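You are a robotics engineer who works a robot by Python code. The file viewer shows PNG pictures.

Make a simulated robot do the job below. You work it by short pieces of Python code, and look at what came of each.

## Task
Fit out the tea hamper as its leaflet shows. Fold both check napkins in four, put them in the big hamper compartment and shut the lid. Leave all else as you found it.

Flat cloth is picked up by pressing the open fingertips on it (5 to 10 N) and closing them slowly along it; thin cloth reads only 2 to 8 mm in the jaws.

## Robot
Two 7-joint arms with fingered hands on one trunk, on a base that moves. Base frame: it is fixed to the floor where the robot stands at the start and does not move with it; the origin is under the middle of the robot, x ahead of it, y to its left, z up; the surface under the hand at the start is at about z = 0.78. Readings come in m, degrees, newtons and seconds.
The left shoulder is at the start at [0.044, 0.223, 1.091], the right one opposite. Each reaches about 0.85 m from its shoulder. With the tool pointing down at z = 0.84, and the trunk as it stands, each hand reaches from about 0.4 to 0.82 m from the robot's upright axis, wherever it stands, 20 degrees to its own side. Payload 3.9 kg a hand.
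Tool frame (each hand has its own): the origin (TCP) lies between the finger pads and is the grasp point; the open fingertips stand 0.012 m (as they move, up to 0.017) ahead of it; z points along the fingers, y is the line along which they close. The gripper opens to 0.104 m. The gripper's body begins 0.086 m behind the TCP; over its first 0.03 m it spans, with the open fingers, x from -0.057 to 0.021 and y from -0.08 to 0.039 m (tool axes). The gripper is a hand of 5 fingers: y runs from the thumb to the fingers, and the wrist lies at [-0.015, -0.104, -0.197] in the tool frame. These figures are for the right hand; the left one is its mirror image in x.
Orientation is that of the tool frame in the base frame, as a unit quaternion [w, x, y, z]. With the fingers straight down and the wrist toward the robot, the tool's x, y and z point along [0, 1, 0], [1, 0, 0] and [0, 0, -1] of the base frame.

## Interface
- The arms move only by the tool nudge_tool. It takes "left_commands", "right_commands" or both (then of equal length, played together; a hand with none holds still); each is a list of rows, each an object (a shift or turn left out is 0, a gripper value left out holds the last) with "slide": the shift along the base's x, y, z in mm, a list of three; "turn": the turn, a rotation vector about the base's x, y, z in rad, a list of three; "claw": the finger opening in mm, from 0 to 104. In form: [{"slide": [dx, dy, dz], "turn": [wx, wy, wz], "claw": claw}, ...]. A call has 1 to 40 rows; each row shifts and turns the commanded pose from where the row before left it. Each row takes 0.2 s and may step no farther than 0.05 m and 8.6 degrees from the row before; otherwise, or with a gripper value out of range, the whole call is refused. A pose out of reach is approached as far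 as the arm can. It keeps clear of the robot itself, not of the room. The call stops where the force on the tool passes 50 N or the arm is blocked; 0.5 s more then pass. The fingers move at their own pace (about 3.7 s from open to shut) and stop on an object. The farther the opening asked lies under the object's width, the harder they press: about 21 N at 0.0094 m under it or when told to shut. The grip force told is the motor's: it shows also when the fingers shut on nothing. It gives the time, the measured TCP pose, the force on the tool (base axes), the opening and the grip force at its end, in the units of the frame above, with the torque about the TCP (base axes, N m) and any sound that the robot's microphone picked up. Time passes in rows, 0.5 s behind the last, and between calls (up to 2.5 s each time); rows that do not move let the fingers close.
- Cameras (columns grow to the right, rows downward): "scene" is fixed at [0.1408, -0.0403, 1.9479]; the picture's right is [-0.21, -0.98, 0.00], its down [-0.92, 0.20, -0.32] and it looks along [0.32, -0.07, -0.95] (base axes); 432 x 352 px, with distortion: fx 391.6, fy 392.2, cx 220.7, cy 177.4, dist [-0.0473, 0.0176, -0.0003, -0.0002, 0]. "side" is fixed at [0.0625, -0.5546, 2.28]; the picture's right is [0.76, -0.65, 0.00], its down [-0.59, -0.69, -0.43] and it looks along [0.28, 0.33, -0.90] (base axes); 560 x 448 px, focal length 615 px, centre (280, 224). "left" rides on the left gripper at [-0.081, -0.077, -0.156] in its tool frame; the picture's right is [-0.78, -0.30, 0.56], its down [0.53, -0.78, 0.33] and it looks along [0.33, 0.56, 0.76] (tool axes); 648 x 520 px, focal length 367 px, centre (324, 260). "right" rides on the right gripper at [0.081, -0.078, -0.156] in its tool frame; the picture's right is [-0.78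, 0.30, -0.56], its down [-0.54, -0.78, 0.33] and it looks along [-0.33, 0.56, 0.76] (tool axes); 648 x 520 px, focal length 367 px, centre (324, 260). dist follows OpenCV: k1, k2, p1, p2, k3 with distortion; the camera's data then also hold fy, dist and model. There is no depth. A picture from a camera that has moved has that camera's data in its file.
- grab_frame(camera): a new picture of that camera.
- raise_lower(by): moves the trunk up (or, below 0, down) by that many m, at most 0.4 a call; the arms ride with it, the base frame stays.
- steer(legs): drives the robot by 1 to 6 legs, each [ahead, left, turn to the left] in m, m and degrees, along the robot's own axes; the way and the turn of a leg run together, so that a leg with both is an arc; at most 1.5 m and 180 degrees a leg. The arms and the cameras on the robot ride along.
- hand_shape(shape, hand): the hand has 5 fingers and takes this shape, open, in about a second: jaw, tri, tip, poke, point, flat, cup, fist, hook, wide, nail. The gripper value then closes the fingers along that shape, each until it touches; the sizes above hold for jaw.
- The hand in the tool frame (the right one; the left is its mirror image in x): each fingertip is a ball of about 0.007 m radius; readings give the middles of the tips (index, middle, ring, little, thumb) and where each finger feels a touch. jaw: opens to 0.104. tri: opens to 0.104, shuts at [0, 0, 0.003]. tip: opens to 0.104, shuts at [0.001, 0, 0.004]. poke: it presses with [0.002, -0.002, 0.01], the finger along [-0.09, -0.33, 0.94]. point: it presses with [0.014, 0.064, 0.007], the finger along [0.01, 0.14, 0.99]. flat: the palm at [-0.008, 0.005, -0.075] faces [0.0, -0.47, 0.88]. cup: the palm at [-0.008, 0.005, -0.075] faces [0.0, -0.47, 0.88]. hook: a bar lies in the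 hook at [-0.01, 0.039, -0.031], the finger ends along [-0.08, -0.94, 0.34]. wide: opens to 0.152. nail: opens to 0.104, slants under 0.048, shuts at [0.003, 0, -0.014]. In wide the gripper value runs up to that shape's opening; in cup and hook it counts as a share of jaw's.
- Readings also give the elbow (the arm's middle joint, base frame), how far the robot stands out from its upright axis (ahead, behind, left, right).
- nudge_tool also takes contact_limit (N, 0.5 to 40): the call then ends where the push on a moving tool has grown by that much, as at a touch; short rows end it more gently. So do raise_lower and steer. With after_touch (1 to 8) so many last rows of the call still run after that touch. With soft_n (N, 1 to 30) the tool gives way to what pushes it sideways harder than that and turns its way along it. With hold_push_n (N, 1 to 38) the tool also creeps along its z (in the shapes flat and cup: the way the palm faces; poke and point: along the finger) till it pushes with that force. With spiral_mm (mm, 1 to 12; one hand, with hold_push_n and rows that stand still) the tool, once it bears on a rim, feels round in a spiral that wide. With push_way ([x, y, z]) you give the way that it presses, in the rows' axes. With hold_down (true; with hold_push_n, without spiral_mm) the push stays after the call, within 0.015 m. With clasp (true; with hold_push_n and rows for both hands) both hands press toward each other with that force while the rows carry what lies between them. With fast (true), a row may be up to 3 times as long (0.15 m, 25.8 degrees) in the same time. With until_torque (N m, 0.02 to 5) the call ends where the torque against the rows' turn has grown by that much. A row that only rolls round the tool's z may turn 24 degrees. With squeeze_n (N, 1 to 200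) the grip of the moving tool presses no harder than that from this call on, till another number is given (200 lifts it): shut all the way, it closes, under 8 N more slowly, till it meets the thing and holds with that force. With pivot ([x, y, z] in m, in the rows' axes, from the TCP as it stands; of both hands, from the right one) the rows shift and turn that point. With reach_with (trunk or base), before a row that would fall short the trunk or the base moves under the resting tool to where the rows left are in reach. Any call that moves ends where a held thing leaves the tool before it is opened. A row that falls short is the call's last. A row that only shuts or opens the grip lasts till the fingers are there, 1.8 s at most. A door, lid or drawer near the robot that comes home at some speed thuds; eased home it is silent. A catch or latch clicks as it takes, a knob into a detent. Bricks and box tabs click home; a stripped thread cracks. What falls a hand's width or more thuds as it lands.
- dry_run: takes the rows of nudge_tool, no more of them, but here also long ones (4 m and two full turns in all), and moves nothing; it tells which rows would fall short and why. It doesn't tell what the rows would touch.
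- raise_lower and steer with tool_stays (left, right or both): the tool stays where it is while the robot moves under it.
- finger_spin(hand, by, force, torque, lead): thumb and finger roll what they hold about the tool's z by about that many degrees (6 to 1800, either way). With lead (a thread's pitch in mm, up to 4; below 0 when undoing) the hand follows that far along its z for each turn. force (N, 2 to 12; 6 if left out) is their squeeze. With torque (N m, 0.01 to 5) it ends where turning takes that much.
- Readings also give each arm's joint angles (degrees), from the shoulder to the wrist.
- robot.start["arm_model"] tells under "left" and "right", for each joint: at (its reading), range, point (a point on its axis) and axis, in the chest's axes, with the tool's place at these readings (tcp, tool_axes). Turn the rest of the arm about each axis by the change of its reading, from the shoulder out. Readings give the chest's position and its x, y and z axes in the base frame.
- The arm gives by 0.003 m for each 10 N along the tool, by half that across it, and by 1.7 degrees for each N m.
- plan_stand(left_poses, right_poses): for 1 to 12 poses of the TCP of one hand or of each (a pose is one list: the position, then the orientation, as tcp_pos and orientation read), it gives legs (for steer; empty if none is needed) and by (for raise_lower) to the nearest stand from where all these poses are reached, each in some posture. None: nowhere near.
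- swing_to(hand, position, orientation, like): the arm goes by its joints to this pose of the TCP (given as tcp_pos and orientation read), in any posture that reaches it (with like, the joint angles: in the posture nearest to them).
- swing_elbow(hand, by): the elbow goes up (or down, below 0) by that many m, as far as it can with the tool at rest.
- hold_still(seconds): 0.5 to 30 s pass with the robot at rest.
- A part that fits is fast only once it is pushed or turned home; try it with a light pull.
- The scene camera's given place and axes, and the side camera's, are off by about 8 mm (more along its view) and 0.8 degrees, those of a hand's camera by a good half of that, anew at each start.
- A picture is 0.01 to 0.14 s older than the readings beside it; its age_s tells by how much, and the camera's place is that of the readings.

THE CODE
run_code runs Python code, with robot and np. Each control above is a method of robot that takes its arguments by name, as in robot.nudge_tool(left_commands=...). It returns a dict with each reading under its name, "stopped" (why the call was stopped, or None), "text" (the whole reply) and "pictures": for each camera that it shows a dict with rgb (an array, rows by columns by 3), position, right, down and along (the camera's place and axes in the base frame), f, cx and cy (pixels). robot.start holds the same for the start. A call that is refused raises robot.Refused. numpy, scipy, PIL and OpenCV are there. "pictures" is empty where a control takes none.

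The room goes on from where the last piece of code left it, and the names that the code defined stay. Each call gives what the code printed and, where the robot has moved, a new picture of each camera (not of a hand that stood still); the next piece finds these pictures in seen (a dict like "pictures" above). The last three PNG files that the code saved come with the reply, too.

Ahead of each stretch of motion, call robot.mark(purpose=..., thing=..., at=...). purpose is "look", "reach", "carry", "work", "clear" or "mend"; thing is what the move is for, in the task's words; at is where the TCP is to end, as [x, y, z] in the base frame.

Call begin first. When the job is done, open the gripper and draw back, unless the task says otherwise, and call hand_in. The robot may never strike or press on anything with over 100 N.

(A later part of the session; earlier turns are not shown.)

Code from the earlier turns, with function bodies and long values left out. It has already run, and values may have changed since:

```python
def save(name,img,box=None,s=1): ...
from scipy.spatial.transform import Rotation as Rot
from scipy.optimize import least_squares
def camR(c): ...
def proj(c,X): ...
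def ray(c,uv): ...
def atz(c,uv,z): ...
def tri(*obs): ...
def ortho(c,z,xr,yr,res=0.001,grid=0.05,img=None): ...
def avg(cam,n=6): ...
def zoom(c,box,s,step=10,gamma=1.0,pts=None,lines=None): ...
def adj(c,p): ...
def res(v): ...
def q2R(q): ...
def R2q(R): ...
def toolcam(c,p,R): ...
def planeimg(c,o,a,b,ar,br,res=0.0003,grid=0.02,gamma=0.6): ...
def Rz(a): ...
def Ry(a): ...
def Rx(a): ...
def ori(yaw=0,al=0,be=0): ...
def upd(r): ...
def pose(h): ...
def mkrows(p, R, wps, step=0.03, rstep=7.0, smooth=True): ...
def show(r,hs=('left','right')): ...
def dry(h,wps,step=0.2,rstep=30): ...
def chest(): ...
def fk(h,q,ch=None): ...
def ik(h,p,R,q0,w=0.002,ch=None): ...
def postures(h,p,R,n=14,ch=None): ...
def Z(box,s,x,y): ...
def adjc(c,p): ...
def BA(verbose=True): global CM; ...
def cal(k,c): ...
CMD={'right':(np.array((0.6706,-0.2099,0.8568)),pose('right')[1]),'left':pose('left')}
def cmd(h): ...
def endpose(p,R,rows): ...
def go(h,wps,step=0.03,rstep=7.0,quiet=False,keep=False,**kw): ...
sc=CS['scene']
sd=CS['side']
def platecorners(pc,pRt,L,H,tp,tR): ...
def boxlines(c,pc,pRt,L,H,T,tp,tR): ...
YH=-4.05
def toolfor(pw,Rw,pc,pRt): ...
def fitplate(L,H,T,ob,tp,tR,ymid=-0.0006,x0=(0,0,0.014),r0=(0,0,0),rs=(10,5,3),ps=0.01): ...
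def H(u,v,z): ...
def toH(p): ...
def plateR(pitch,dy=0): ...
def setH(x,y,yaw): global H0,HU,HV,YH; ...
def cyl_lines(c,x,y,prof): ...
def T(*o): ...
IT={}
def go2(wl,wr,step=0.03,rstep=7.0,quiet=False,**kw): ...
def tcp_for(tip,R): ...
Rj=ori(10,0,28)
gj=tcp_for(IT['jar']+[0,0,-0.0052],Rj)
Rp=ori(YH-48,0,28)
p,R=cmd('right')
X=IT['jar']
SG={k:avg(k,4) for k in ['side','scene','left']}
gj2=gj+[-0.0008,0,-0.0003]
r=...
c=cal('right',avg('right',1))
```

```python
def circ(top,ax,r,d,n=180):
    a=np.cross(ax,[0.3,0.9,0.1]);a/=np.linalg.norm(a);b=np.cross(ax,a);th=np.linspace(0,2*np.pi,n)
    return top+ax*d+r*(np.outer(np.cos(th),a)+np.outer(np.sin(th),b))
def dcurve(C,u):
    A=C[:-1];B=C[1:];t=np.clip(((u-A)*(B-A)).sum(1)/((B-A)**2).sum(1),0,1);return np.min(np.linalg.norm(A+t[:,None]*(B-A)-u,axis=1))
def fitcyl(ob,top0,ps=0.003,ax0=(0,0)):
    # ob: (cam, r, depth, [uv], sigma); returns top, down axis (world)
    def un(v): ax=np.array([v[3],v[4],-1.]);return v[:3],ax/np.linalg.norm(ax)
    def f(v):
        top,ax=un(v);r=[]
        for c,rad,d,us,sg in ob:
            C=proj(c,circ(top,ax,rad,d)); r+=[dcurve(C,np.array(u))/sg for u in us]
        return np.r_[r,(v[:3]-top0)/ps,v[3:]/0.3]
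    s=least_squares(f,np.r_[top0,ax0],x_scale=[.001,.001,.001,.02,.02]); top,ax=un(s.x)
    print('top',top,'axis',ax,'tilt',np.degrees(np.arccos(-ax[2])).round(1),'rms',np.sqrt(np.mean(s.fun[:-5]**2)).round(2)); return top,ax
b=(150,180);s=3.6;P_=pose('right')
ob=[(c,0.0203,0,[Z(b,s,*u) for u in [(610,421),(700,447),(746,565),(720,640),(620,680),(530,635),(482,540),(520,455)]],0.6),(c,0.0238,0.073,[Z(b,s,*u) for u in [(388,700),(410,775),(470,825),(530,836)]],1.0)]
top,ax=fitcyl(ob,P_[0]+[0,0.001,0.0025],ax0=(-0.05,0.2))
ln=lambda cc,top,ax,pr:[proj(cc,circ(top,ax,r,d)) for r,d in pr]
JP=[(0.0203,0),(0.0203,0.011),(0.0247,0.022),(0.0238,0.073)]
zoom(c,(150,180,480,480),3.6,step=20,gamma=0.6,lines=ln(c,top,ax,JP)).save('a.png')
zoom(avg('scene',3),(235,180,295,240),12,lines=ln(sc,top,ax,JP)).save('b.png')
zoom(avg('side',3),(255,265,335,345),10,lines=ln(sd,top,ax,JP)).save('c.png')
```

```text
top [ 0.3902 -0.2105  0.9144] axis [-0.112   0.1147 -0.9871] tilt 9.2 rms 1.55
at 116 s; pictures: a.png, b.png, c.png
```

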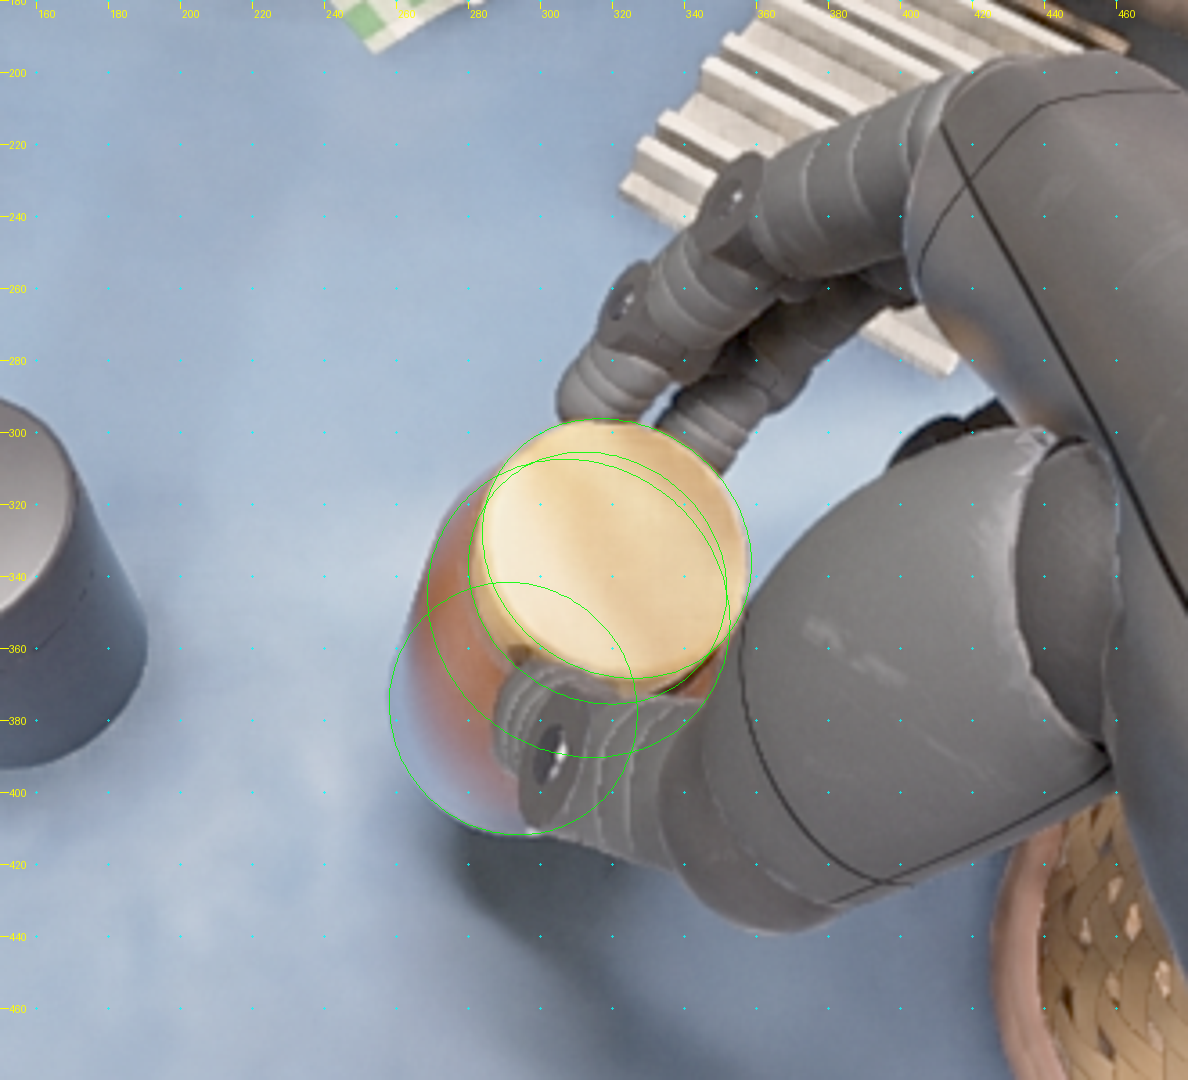

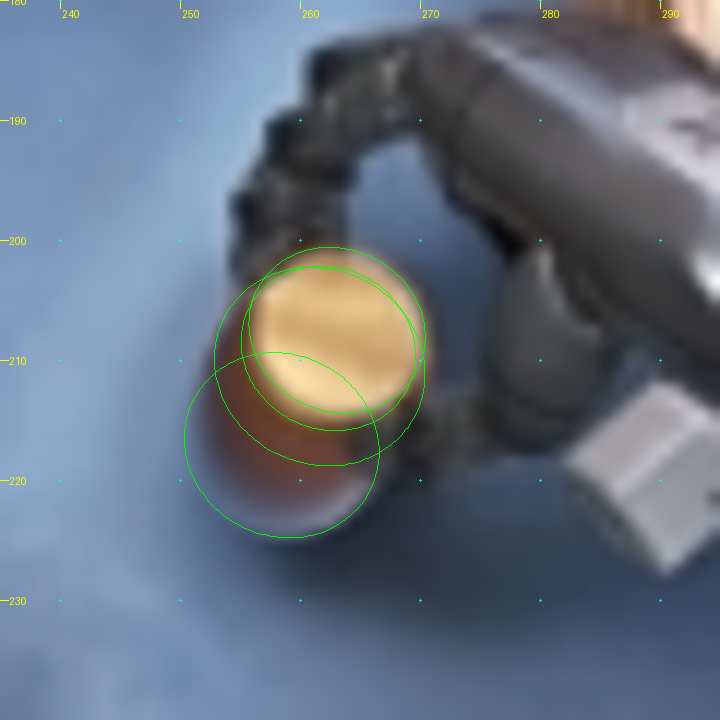

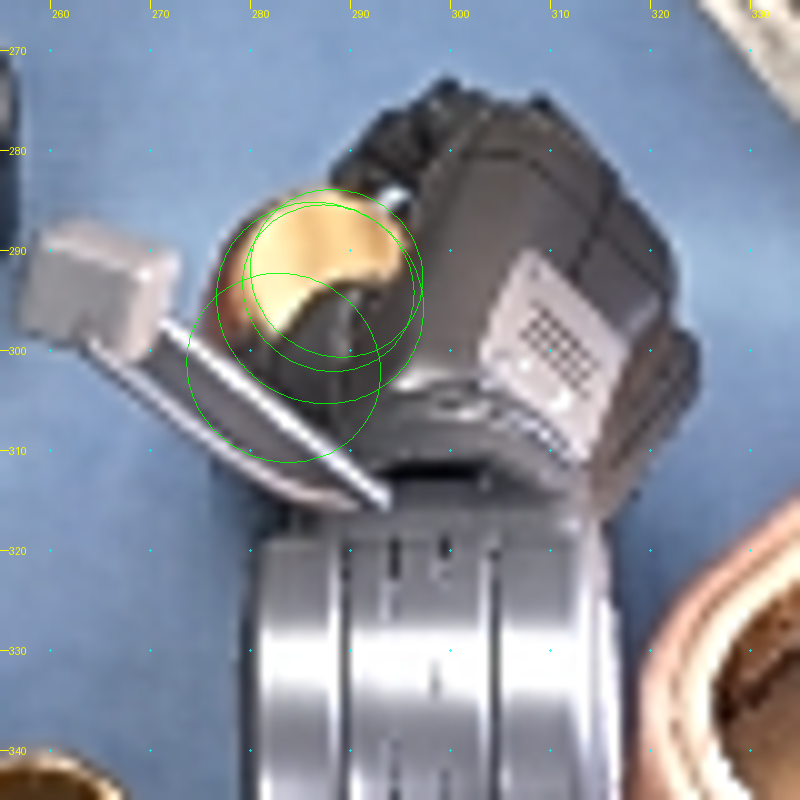

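```python
ob=[(c,0.0198,0,ob[0][3],0.8),ob[1]]
top,ax=fitcyl(ob,np.array((0.388,-0.2105,0.9195)),ps=0.001,ax0=(-0.1,0.1))
def inhand(top,ax,P): return P[1].T@(top-P[0]),P[1].T@ax
def upright(it,R):
    a=R@it[1]; v=np.cross(a,[0,0,-1.]); return Rot.from_rotvec(v/np.linalg.norm(v)*np.arcsin(np.linalg.norm(v))).as_matrix()@R
def tcp_top(topw,it,R): return np.array(topw,float)-R@it[0]
it=inhand(top,ax,P_)
Rp=upright(it,ori(YH-50,0,28)); print(Rp[:,2],Rp[:,1])
Rm=upright(it,ori(-15,0,28))
r=go('right',[dict(p=(0.41,-0.235,0.965),R=upright(it,Rj),n=2),dict(p=(0.48,-0.30,0.985),R=Rm,n=4),dict(p=tcp_top(H(0.06,0.098,0.982),it,Rp),R=Rp,n=5),dict(p=tcp_top(H(0.0655,0.0958,0.968),it,Rp),n=2)])
c=cal('right',avg('right',2));P_=pose('right');top=P_[0]+P_[1]@it[0];ax=P_[1]@it[1]
def gridlines(c,z=0.836):
    L=[[H(-0.0975,0.0655,z),H(0.0975,0.0655,z)],[H(-0.0975,0,z),H(0.0975,0,z)],[H(0.034,0.003,z),H(0.034,0.127,z)],[H(-0.034,0.003,z),H(-0.034,0.127,z)]]
    return [proj(c,np.linspace(l[0],l[1],8)) for l in L]
zoom(c,(130,150,480,500),3.4,step=20,gamma=0.6,lines=ln(c,top,ax,JP)+gridlines(c)).save('a.png')
zoom(avg('scene',3),(265,110,355,215),10,lines=ln(sc,top,ax,JP)).save('b.png')
zoom(avg('side',3),(320,260,430,370),9,lines=ln(sd,top,ax,JP)).save('c.png')
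```

```text
top [ 0.3884 -0.2109  0.9188] axis [-0.0969  0.1128 -0.9889] tilt 8.6 rms 1.12
[ 0.3187  0.1688 -0.9327] [ 0.6258 -0.7765  0.0733]
t 119.1 stopped: None
right [ 0.5516 -0.3642  0.9642] y [ 0.629 -0.774  0.074] z [ 0.319  0.17  -0.932] F [-0.4, -0.1, -2.3] M [-0.01, -0.09, 0.01] w 0.0338 g 9.7 q [79.0, 65.9, -59.2, 112.5, 45.9, -88.9, 95.8] el [0.189, -0.515, 1.053]
   right_touch : [[0.0084, 0.0178, 0.0031], [-0.0085, 0.0195, 0.0076], None, None, [0.0018, -0.0195, 0.0037]]
   right joints allow a turn about the tool's z of : [90.0, -240.0]
at 119 s; pictures: scene, right, side, a.png, b.png, c.png
```

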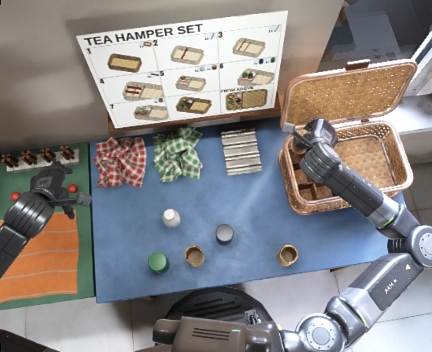

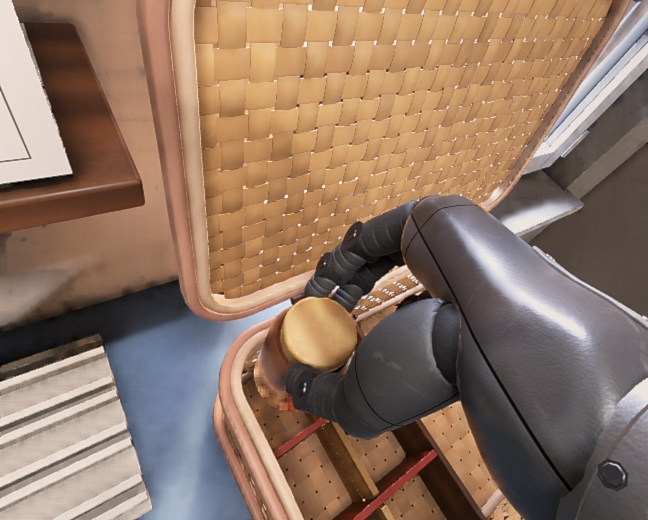

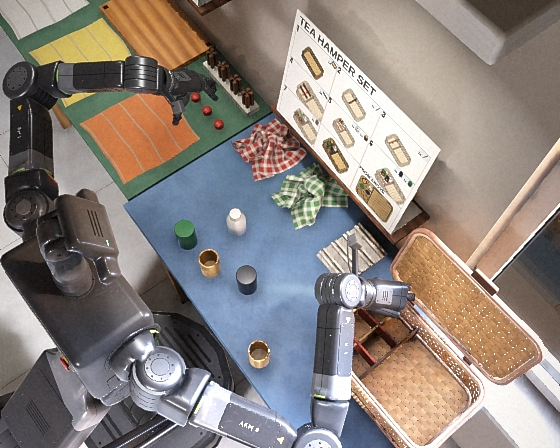

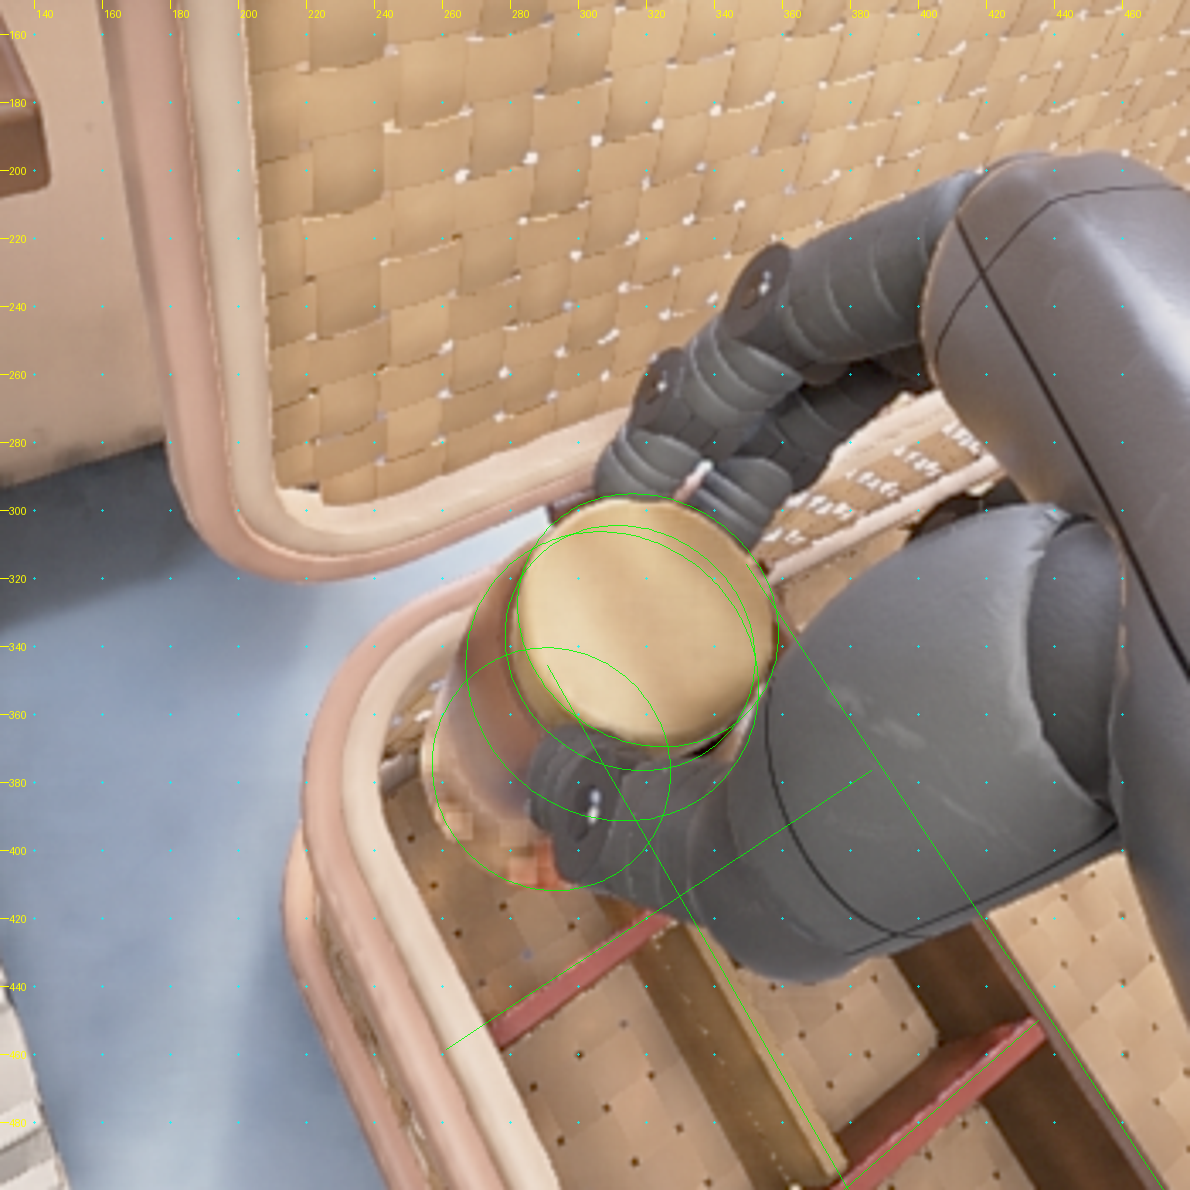

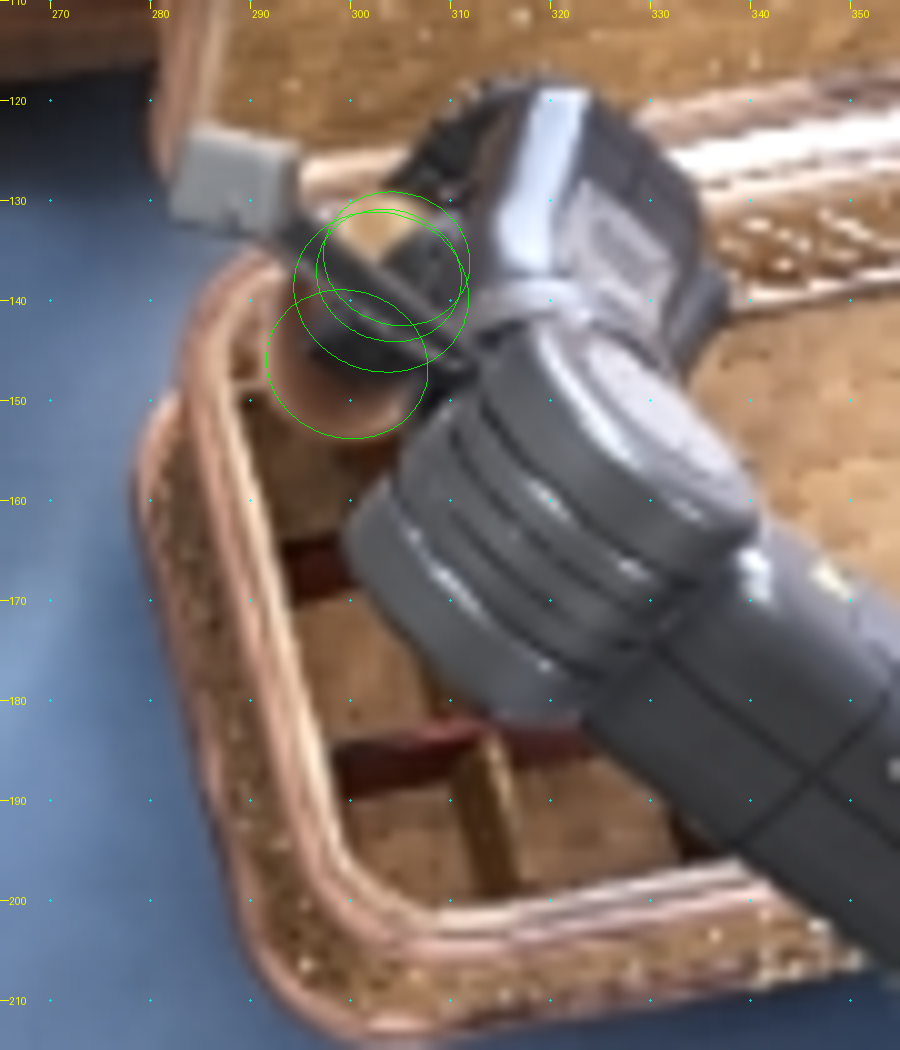

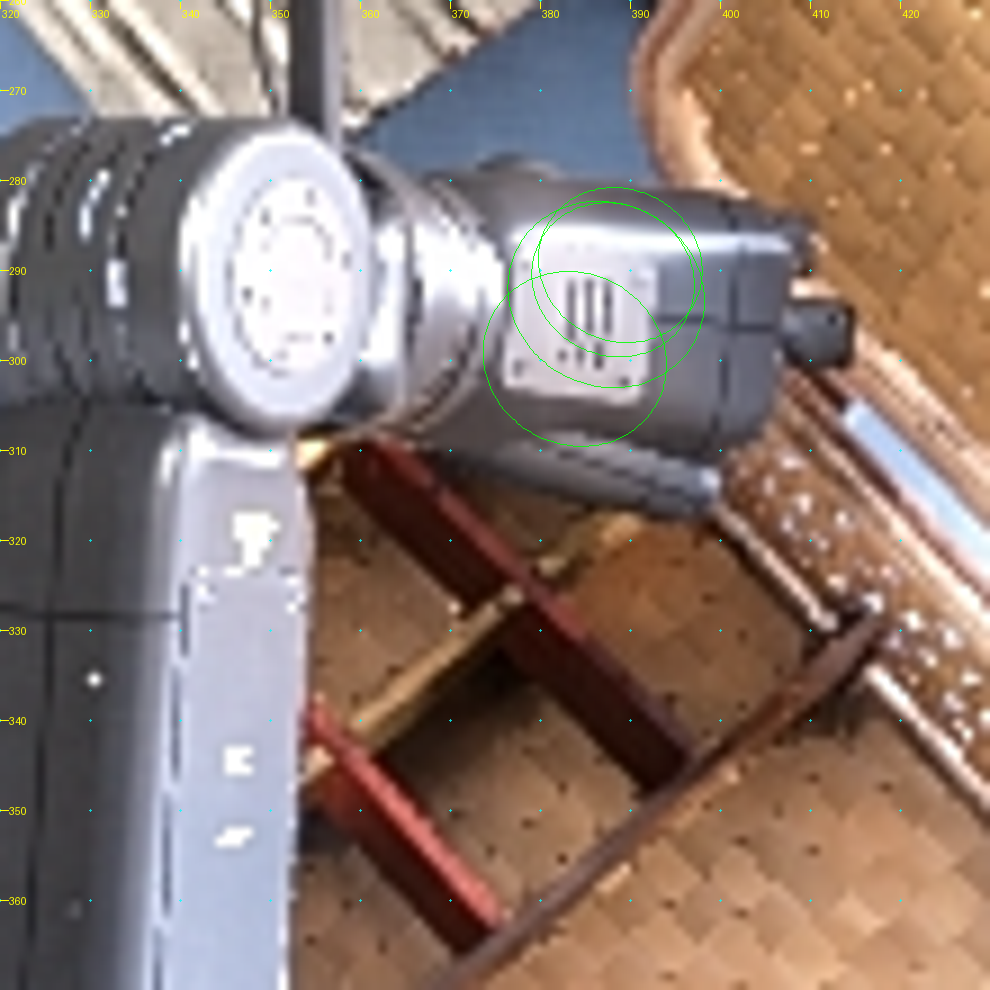

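```python
r=go('right',[dict(p=tcp_top(H(0.064,0.0938,0.95),it,Rp),n=2),dict(p=tcp_top(H(0.064,0.0938,0.90),it,Rp),n=4),dict(p=tcp_top(H(0.0632,0.0942,0.859),it,Rp),n=7)],contact_limit=3)
c=cal('right',avg('right',1));P_=pose('right');top=P_[0]+P_[1]@it[0];ax=P_[1]@it[1]; print(toH(top))
zoom(c,(130,150,480,500),3.4,step=20,gamma=0.6,lines=ln(c,top,ax,JP[:1])+gridlines(c)).save('a.png')
```

```text
t 124.1 stopped: stopped in row 13 (right hand): the force on the tool changed by as much as was asked; the commanded pose now lies on the row's line, as far along as the tool got
right [ 0.5497 -0.3655  0.8648] y [ 0.629 -0.774  0.074] z [ 0.319  0.17  -0.932] F [-0.5, 0.0, -1.8] M [-0.02, -0.12, 0.0] w 0.0329 g 9.8 q [66.3, 66.9, -62.8, 112.7, 35.6, -78.3, 103.3] el [0.174, -0.517, 1.024]
   right_touch : [[0.0076, 0.0178, 0.0033], [-0.008, 0.0195, 0.0079], None, None, [0.0004, -0.0195, 0.0022]]
   right joints allow a turn about the tool's z of : [90.0, -60.0]
   stopped in row 13 (right hand) : the force on the tool changed by as much as was asked; the commanded pose now lies on the row's line, as far along as the tool got
[0.0636 0.0939 0.8666]
at 124 s; pictures: scene, right, side, a.png
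```

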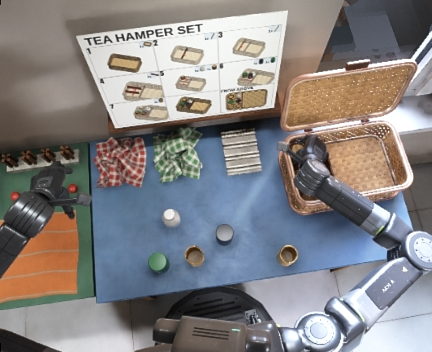

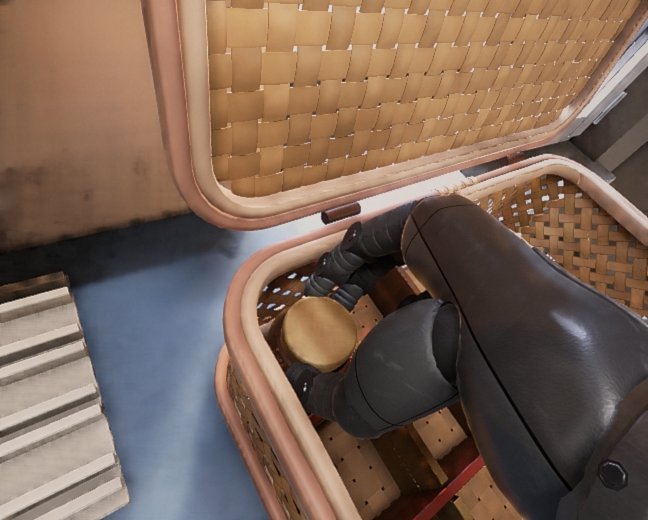

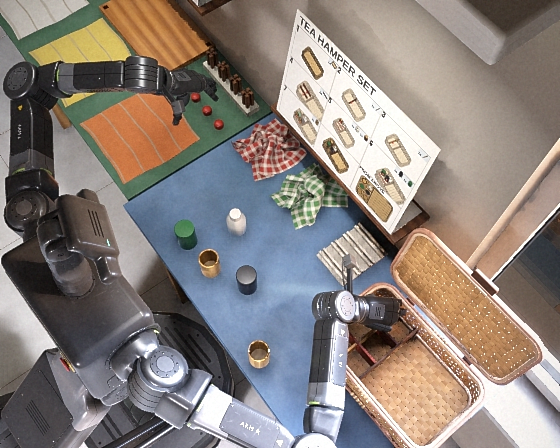

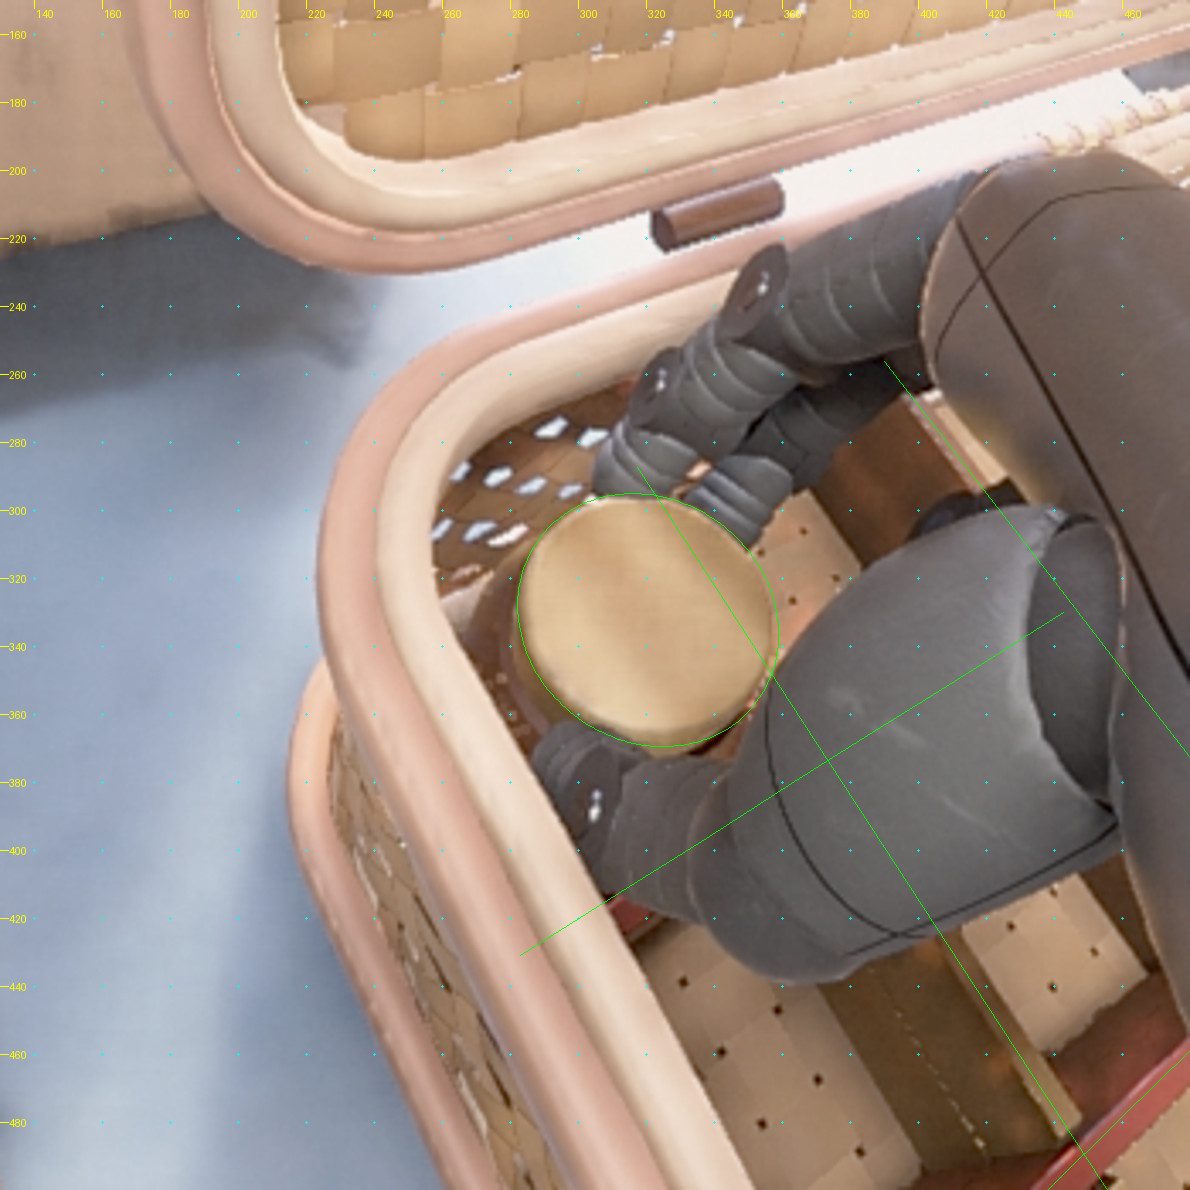

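```python
Rb=ori(78); gb=tcp_for(IT['bottle']+[0,0,-0.0075],Rb)
dry('right',[dict(p=(0.535,-0.37,0.92)),dict(p=(0.48,-0.2,0.94),R=ori(10,0,8)),dict(p=gb+[0,0,0.05],R=Rb),dict(p=gb),dict(p=gb+[0,0,0.12]),dict(p=H(0.066,0.033,0.985),R=ori(YH+80)),dict(p=H(0.066,0.033,0.87))])
robot.mark(purpose='clear',thing='amber jar',at=[0.535,-0.375,0.925])
p,R=cmd('right')
r=go('right',[dict(claw=42,n=1)],quiet=False)
robot.mark(purpose='reach',thing='white bottle',at=gb.tolist())
r=go('right',[dict(p=p+[-0.001,-0.001,0.018],n=2),dict(p=p+[-0.015,-0.008,0.055],n=2),dict(p=(0.505,-0.31,0.945),R=ori(-22,0,14),n=4),dict(p=(0.465,-0.15,0.945),R=ori(25,0,5),n=7,claw=48),dict(p=(0.44,0.0,0.93),R=ori(68),n=6),dict(p=gb+[0,-0.004,0.045],R=Rb,n=2),dict(p=gb+[0,0,0.027],n=2)])
c=cal('right',avg('right',2)); X=IT['bottle']
L=cyl_lines(c,X[0],X[1],[(0.014,X[2])])+cyl_lines(c,*IT['green'][:2],[(0.025,IT['green'][2])])+cyl_lines(c,*IT['cupL'][:2],[(0.025,IT['cupL'][2])])
zoom(c,(0,100,480,500),2.8,step=20,gamma=0.7,lines=L).save('a.png')
zoom(avg('side',3),(310,270,440,390),8).save('b.png')
```

```text
13 every row is in reach
right fingertips at the last pose, as now bent (base frame): [[0.546, -0.403, 0.866], [0.564, -0.405, 0.867], [0.574, -0.436, 0.936], [0.585, -0.44, 0.941], [0.545, -0.451, 0.867]]
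t 125.7 stopped: None
right [ 0.5496 -0.3665  0.8644] y [ 0.629 -0.774  0.074] z [ 0.319  0.17  -0.932] F [0.6, -2.6, -0.5] M [0.02, -0.09, 0.04] w 0.041 g 0.1 q [66.3, 67.0, -62.8, 112.6, 35.6, -78.1, 103.2] el [0.173, -0.518, 1.024]
   left_mean force : [-0.23, 0.02, 0.73]
   right_mean force : [0.11, -1.05, -0.63]
   right_touch : [None, None, None, None, [0.0061, -0.0435, -0.0164]]
   right joints allow a turn about the tool's z of : [90.0, -60.0]
t 131.9 stopped: None
right [0.4359 0.0483 0.8932] y [0.209 0.978 0.   ] z [ 0.  0. -1.] F [-0.3, -0.3, -0.1] M [0.05, -0.05, -0.04] w 0.048 g 0.1 q [80.6, 23.6, -69.8, 104.8, 79.1, -69.4, -1.1] el [0.342, -0.337, 1.01]
   right joints allow a turn about the tool's z of : [170.0, -160.0]
at 132 s; pictures: scene, right, side, a.png, b.png
```

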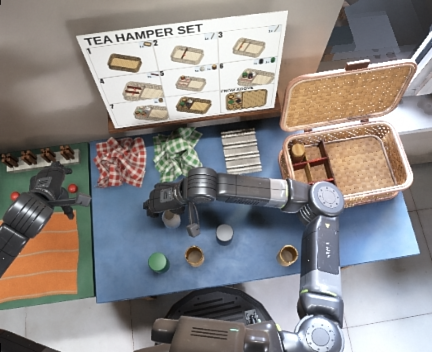

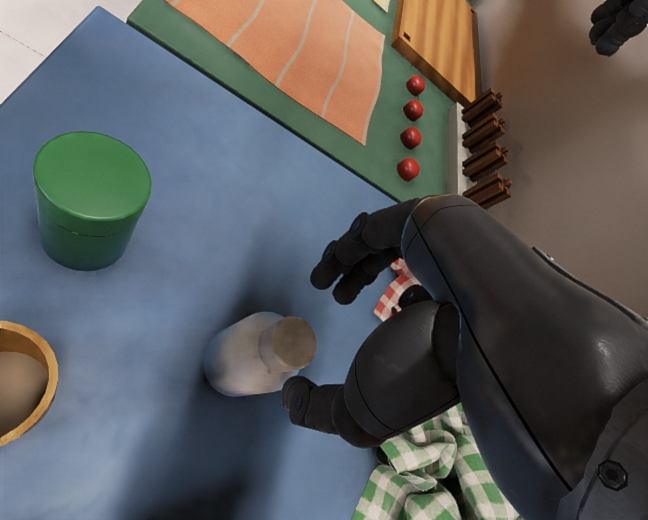

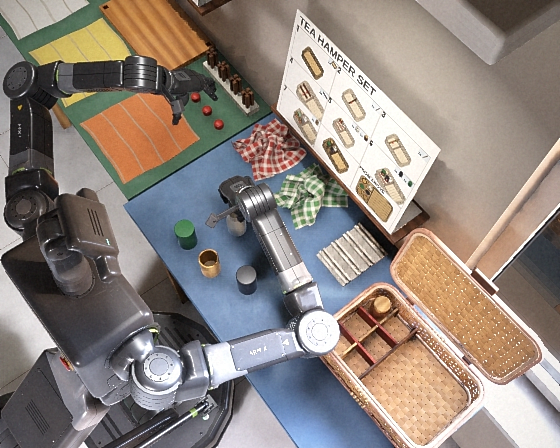

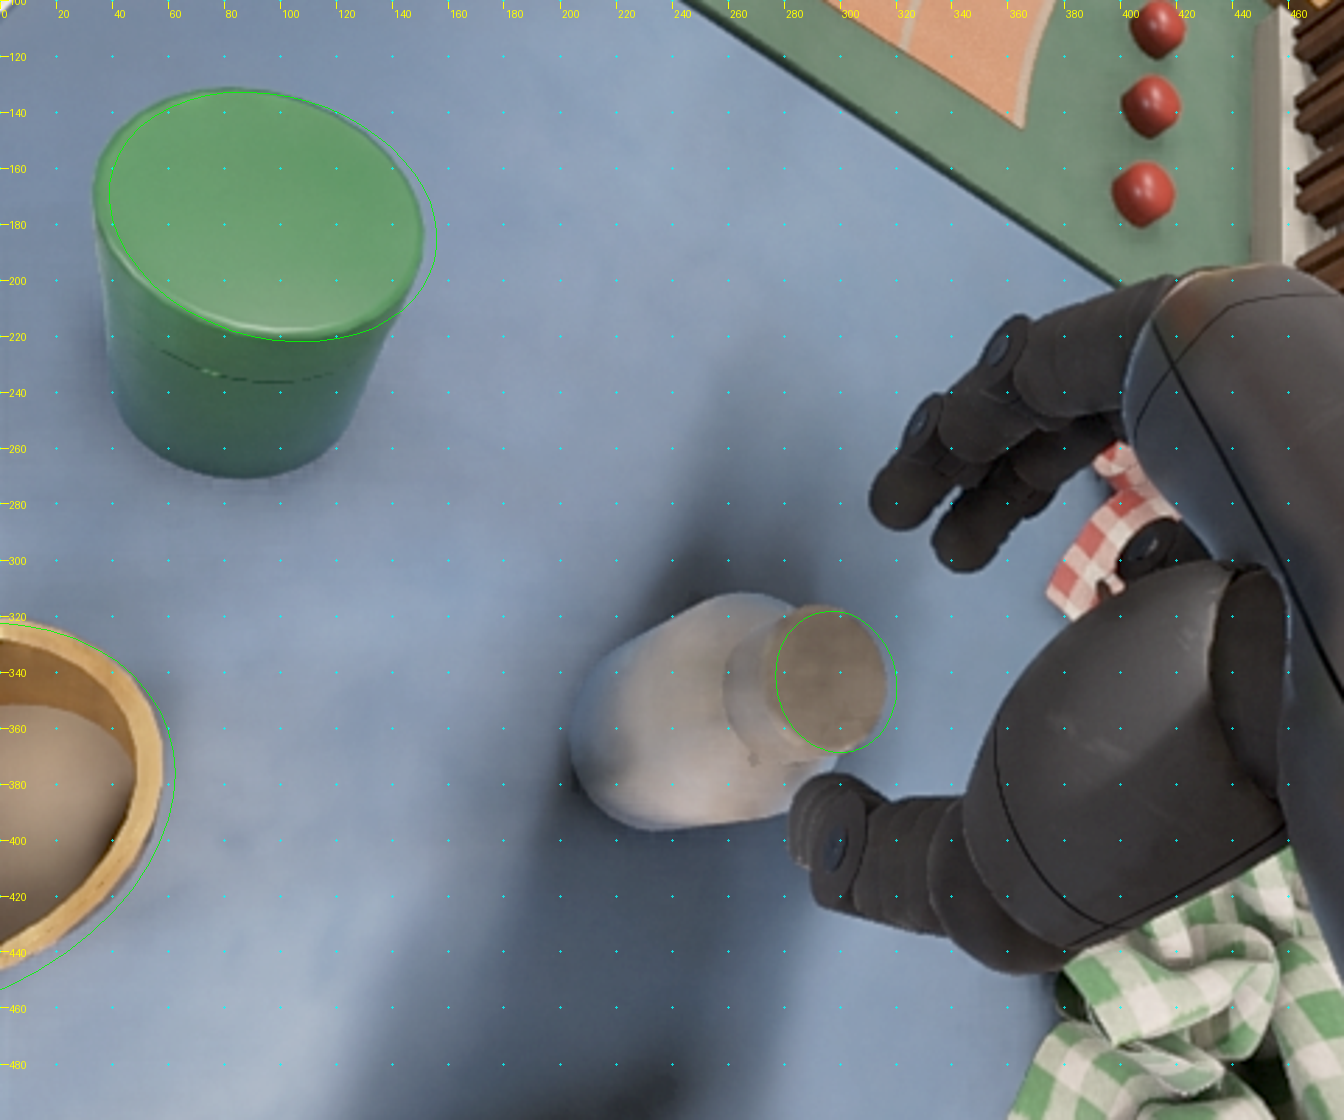

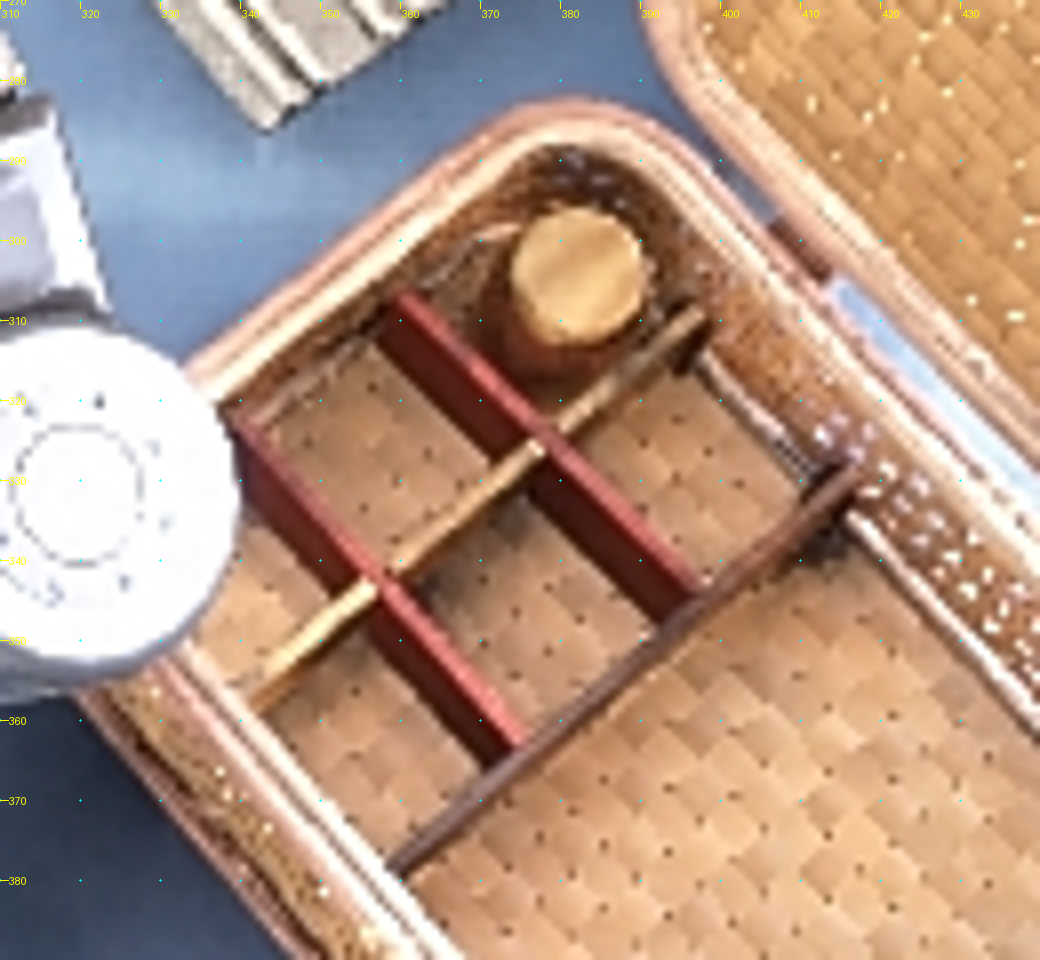

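```python
def corr(c,X,du): return atz(c,proj(c,X)[0]+np.array(du),X[2])
IT['bottle']=corr(c,IT['bottle'],(-3,-1.3)); IT['green']=corr(c,IT['green'],(-5.2,-1)); IT['cupL']=corr(c,IT['cupL'],(-4,-2.5)); print(IT)
gb=tcp_for(IT['bottle']+[0,0,-0.0075],Rb)
r=go('right',[dict(p=gb,n=3)],quiet=True)
r=go('right',[dict(claw=0,n=1)],squeeze_n=10)
if r['right_grasp_force']<5: r=go('right',[dict(n=3)])
assert r['right_grasp_force']>5
it=(Rb.T@(IT['bottle']-gb),np.array([0,0,1.]))
Rp=ori(YH+80)
robot.mark(purpose='carry',thing='white bottle',at=H(0.066,0.033,0.87).tolist())
r=go('right',[dict(p=gb+[0,0,0.012],n=1),dict(p=gb+[0.01,-0.02,0.07],n=2),dict(p=(0.475,-0.08,0.975),n=4),dict(p=(0.51,-0.28,0.995),R=Rp,n=6),dict(p=tcp_top(H(0.06,0.05,0.995),it,Rp),n=4),dict(p=tcp_top(H(0.066,0.033,0.98),it,Rp),n=2)])
c=cal('right',avg('right',2));P_=pose('right');top=P_[0]+P_[1]@it[0];ax=P_[1]@it[1]
BP=[(0.014,0),(0.0242,0.035),(0.0235,0.084)]
zoom(c,(130,150,480,500),3.4,step=20,gamma=0.6,lines=ln(c,top,ax,BP)+gridlines(c)).save('a.png')
zoom(avg('scene',3),(275,110,365,215),10,lines=ln(sc,top,ax,BP)).save('b.png')
```

```text
{'jar': array([ 0.3861, -0.2088,  0.8596]), 'bottle': array([0.4344, 0.0478, 0.8703]), 'black': array([ 0.3538, -0.0963,  0.8625]), 'cupR': array([ 0.2585, -0.258 ,  0.8571]), 'cupL': array([0.3107, 0.0001, 0.8585]), 'green': array([0.3128, 0.1014, 0.863 ])}
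t 135.0 stopped: None
right [0.4334 0.0483 0.8669] y [ 0.209  0.978 -0.002] z [-0.    -0.002 -1.   ] F [-0.8, -0.1, 0.0] M [0.02, -0.06, -0.03] w 0.025 g 7.1 q [77.8, 24.1, -71.3, 105.2, 76.5, -67.4, -1.6] el [0.336, -0.339, 0.995]
   left_mean force : [0.23, 0.09, 0.62]
   right_mean force : [-0.48, -0.17, 0.12]
   right_touch : [[0.0058, 0.0121, 0.004], [-0.0075, 0.0124, 0.0046], None, None, [0.001, -0.0162, 0.003]]
   right joints allow a turn about the tool's z of : [170.0, -160.0]
t 140.0 stopped: None
right [ 0.5499 -0.4259  0.9767] y [ 0.203  0.979 -0.002] z [ 0.002 -0.002 -1.   ] F [-0.2, 0.1, -1.3] M [-0.02, -0.03, -0.01] w 0.0224 g 10.0 q [90.7, 51.6, -53.7, 48.7, 103.4, -104.2, -75.2] el [0.26, -0.47, 1.078]
   right_touch : [[0.0053, 0.011, 0.0044], [-0.0071, 0.012, 0.0041], None, None, [0.0005, -0.0157, 0.0025]]
   right joints allow a turn about the tool's z of : [230.0, -20.0]
at 140 s; pictures: scene, right, side, a.png, b.png
```

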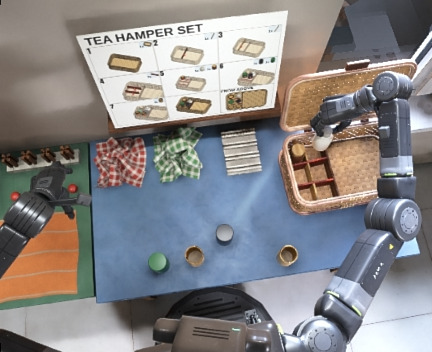

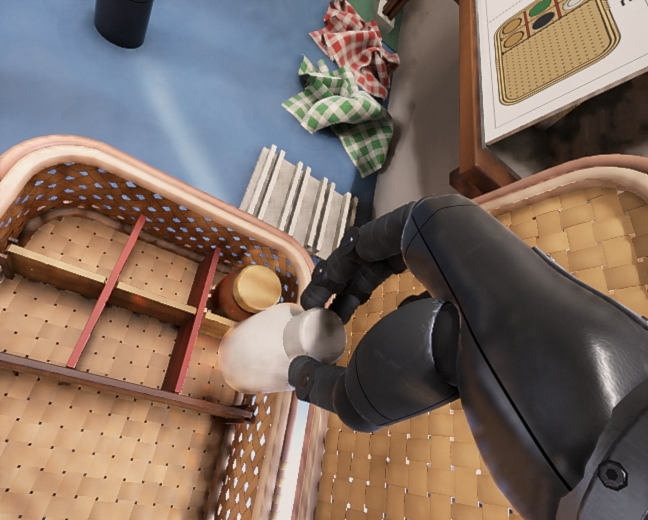

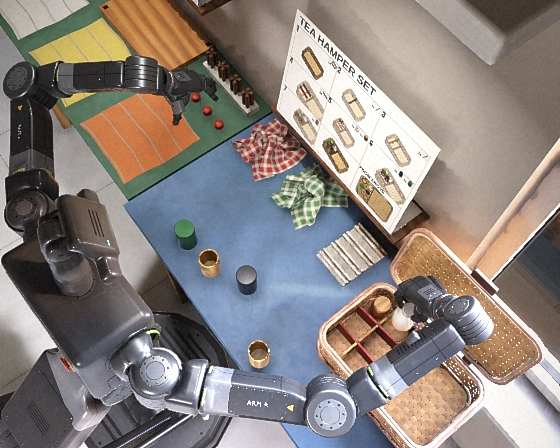

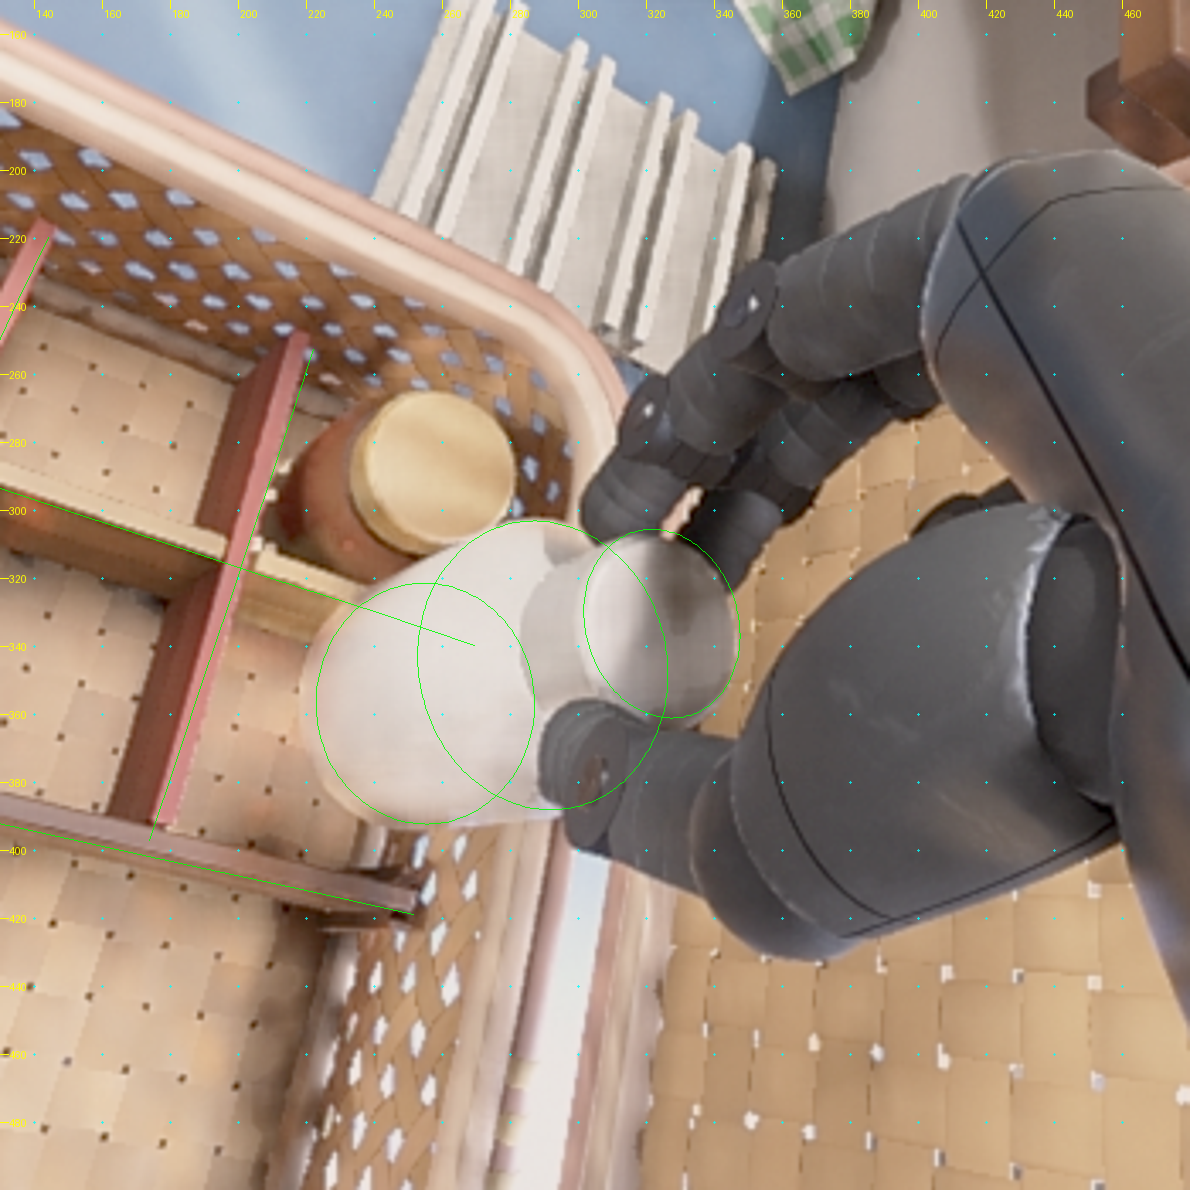

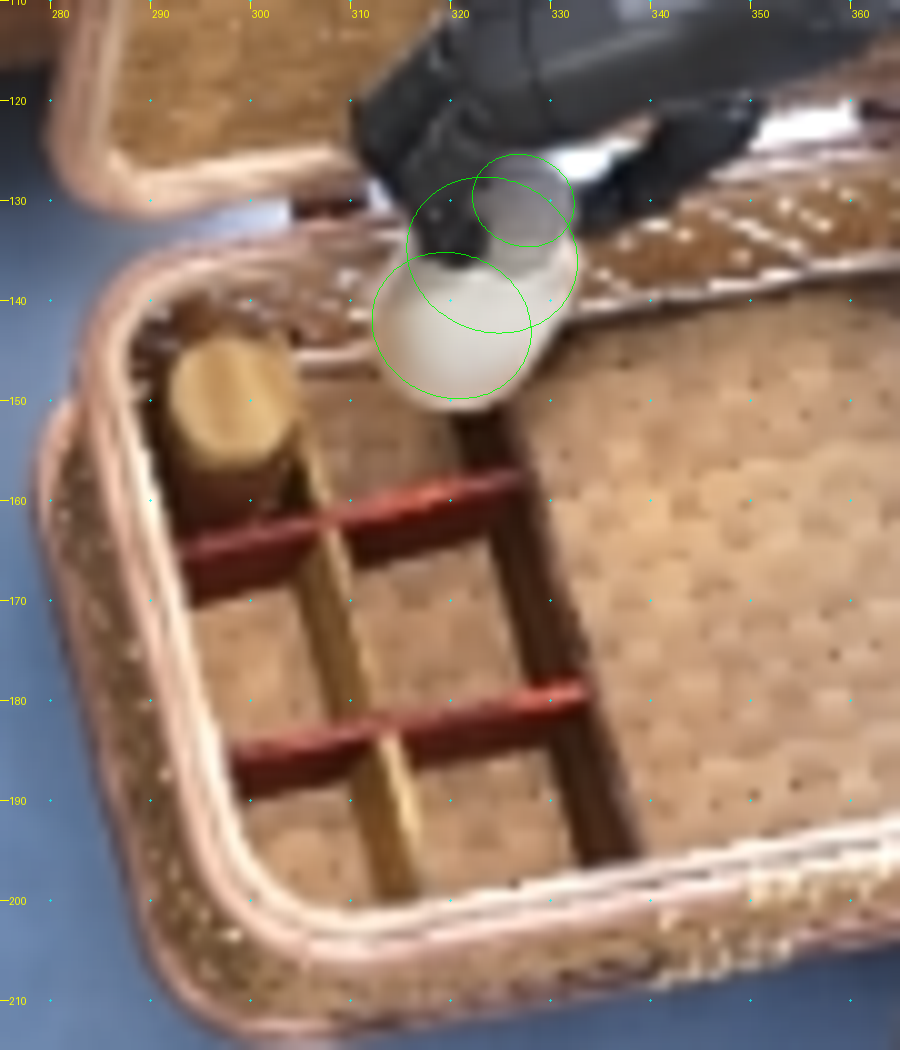

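```python
b=(130,150);s=3.4
for nm,us in dict(dark=[(0,803),(405,896)],yellow=[(0,475),(215,545),(350,590)],red=[(298,342),(235,560),(166,818)],redf=[(42,228)]).items(): print(nm,[toH(atz(c,Z(b,s,*u),0.836)).round(4) for u in us])
print('jar',toH(atz(c,Z(b,s,438,466),0.864)))
```

```text
dark [array([0.003 , 0.0037, 0.836 ]), array([0.0944, 0.0034, 0.836 ])]
yellow [array([-0.0222,  0.0684,  0.836 ]), array([0.0266, 0.0688, 0.836 ]), array([0.0613, 0.0689, 0.836 ])]
red [array([0.0296, 0.1271, 0.836 ]), array([0.0321, 0.0669, 0.836 ]), array([0.0358, 0.0081, 0.836 ])]
redf [array([-0.0361,  0.1288,  0.836 ])]
jar [0.0655 0.0964 0.864 ]
at 140 s; pictures: none, as the robot has not moved
```

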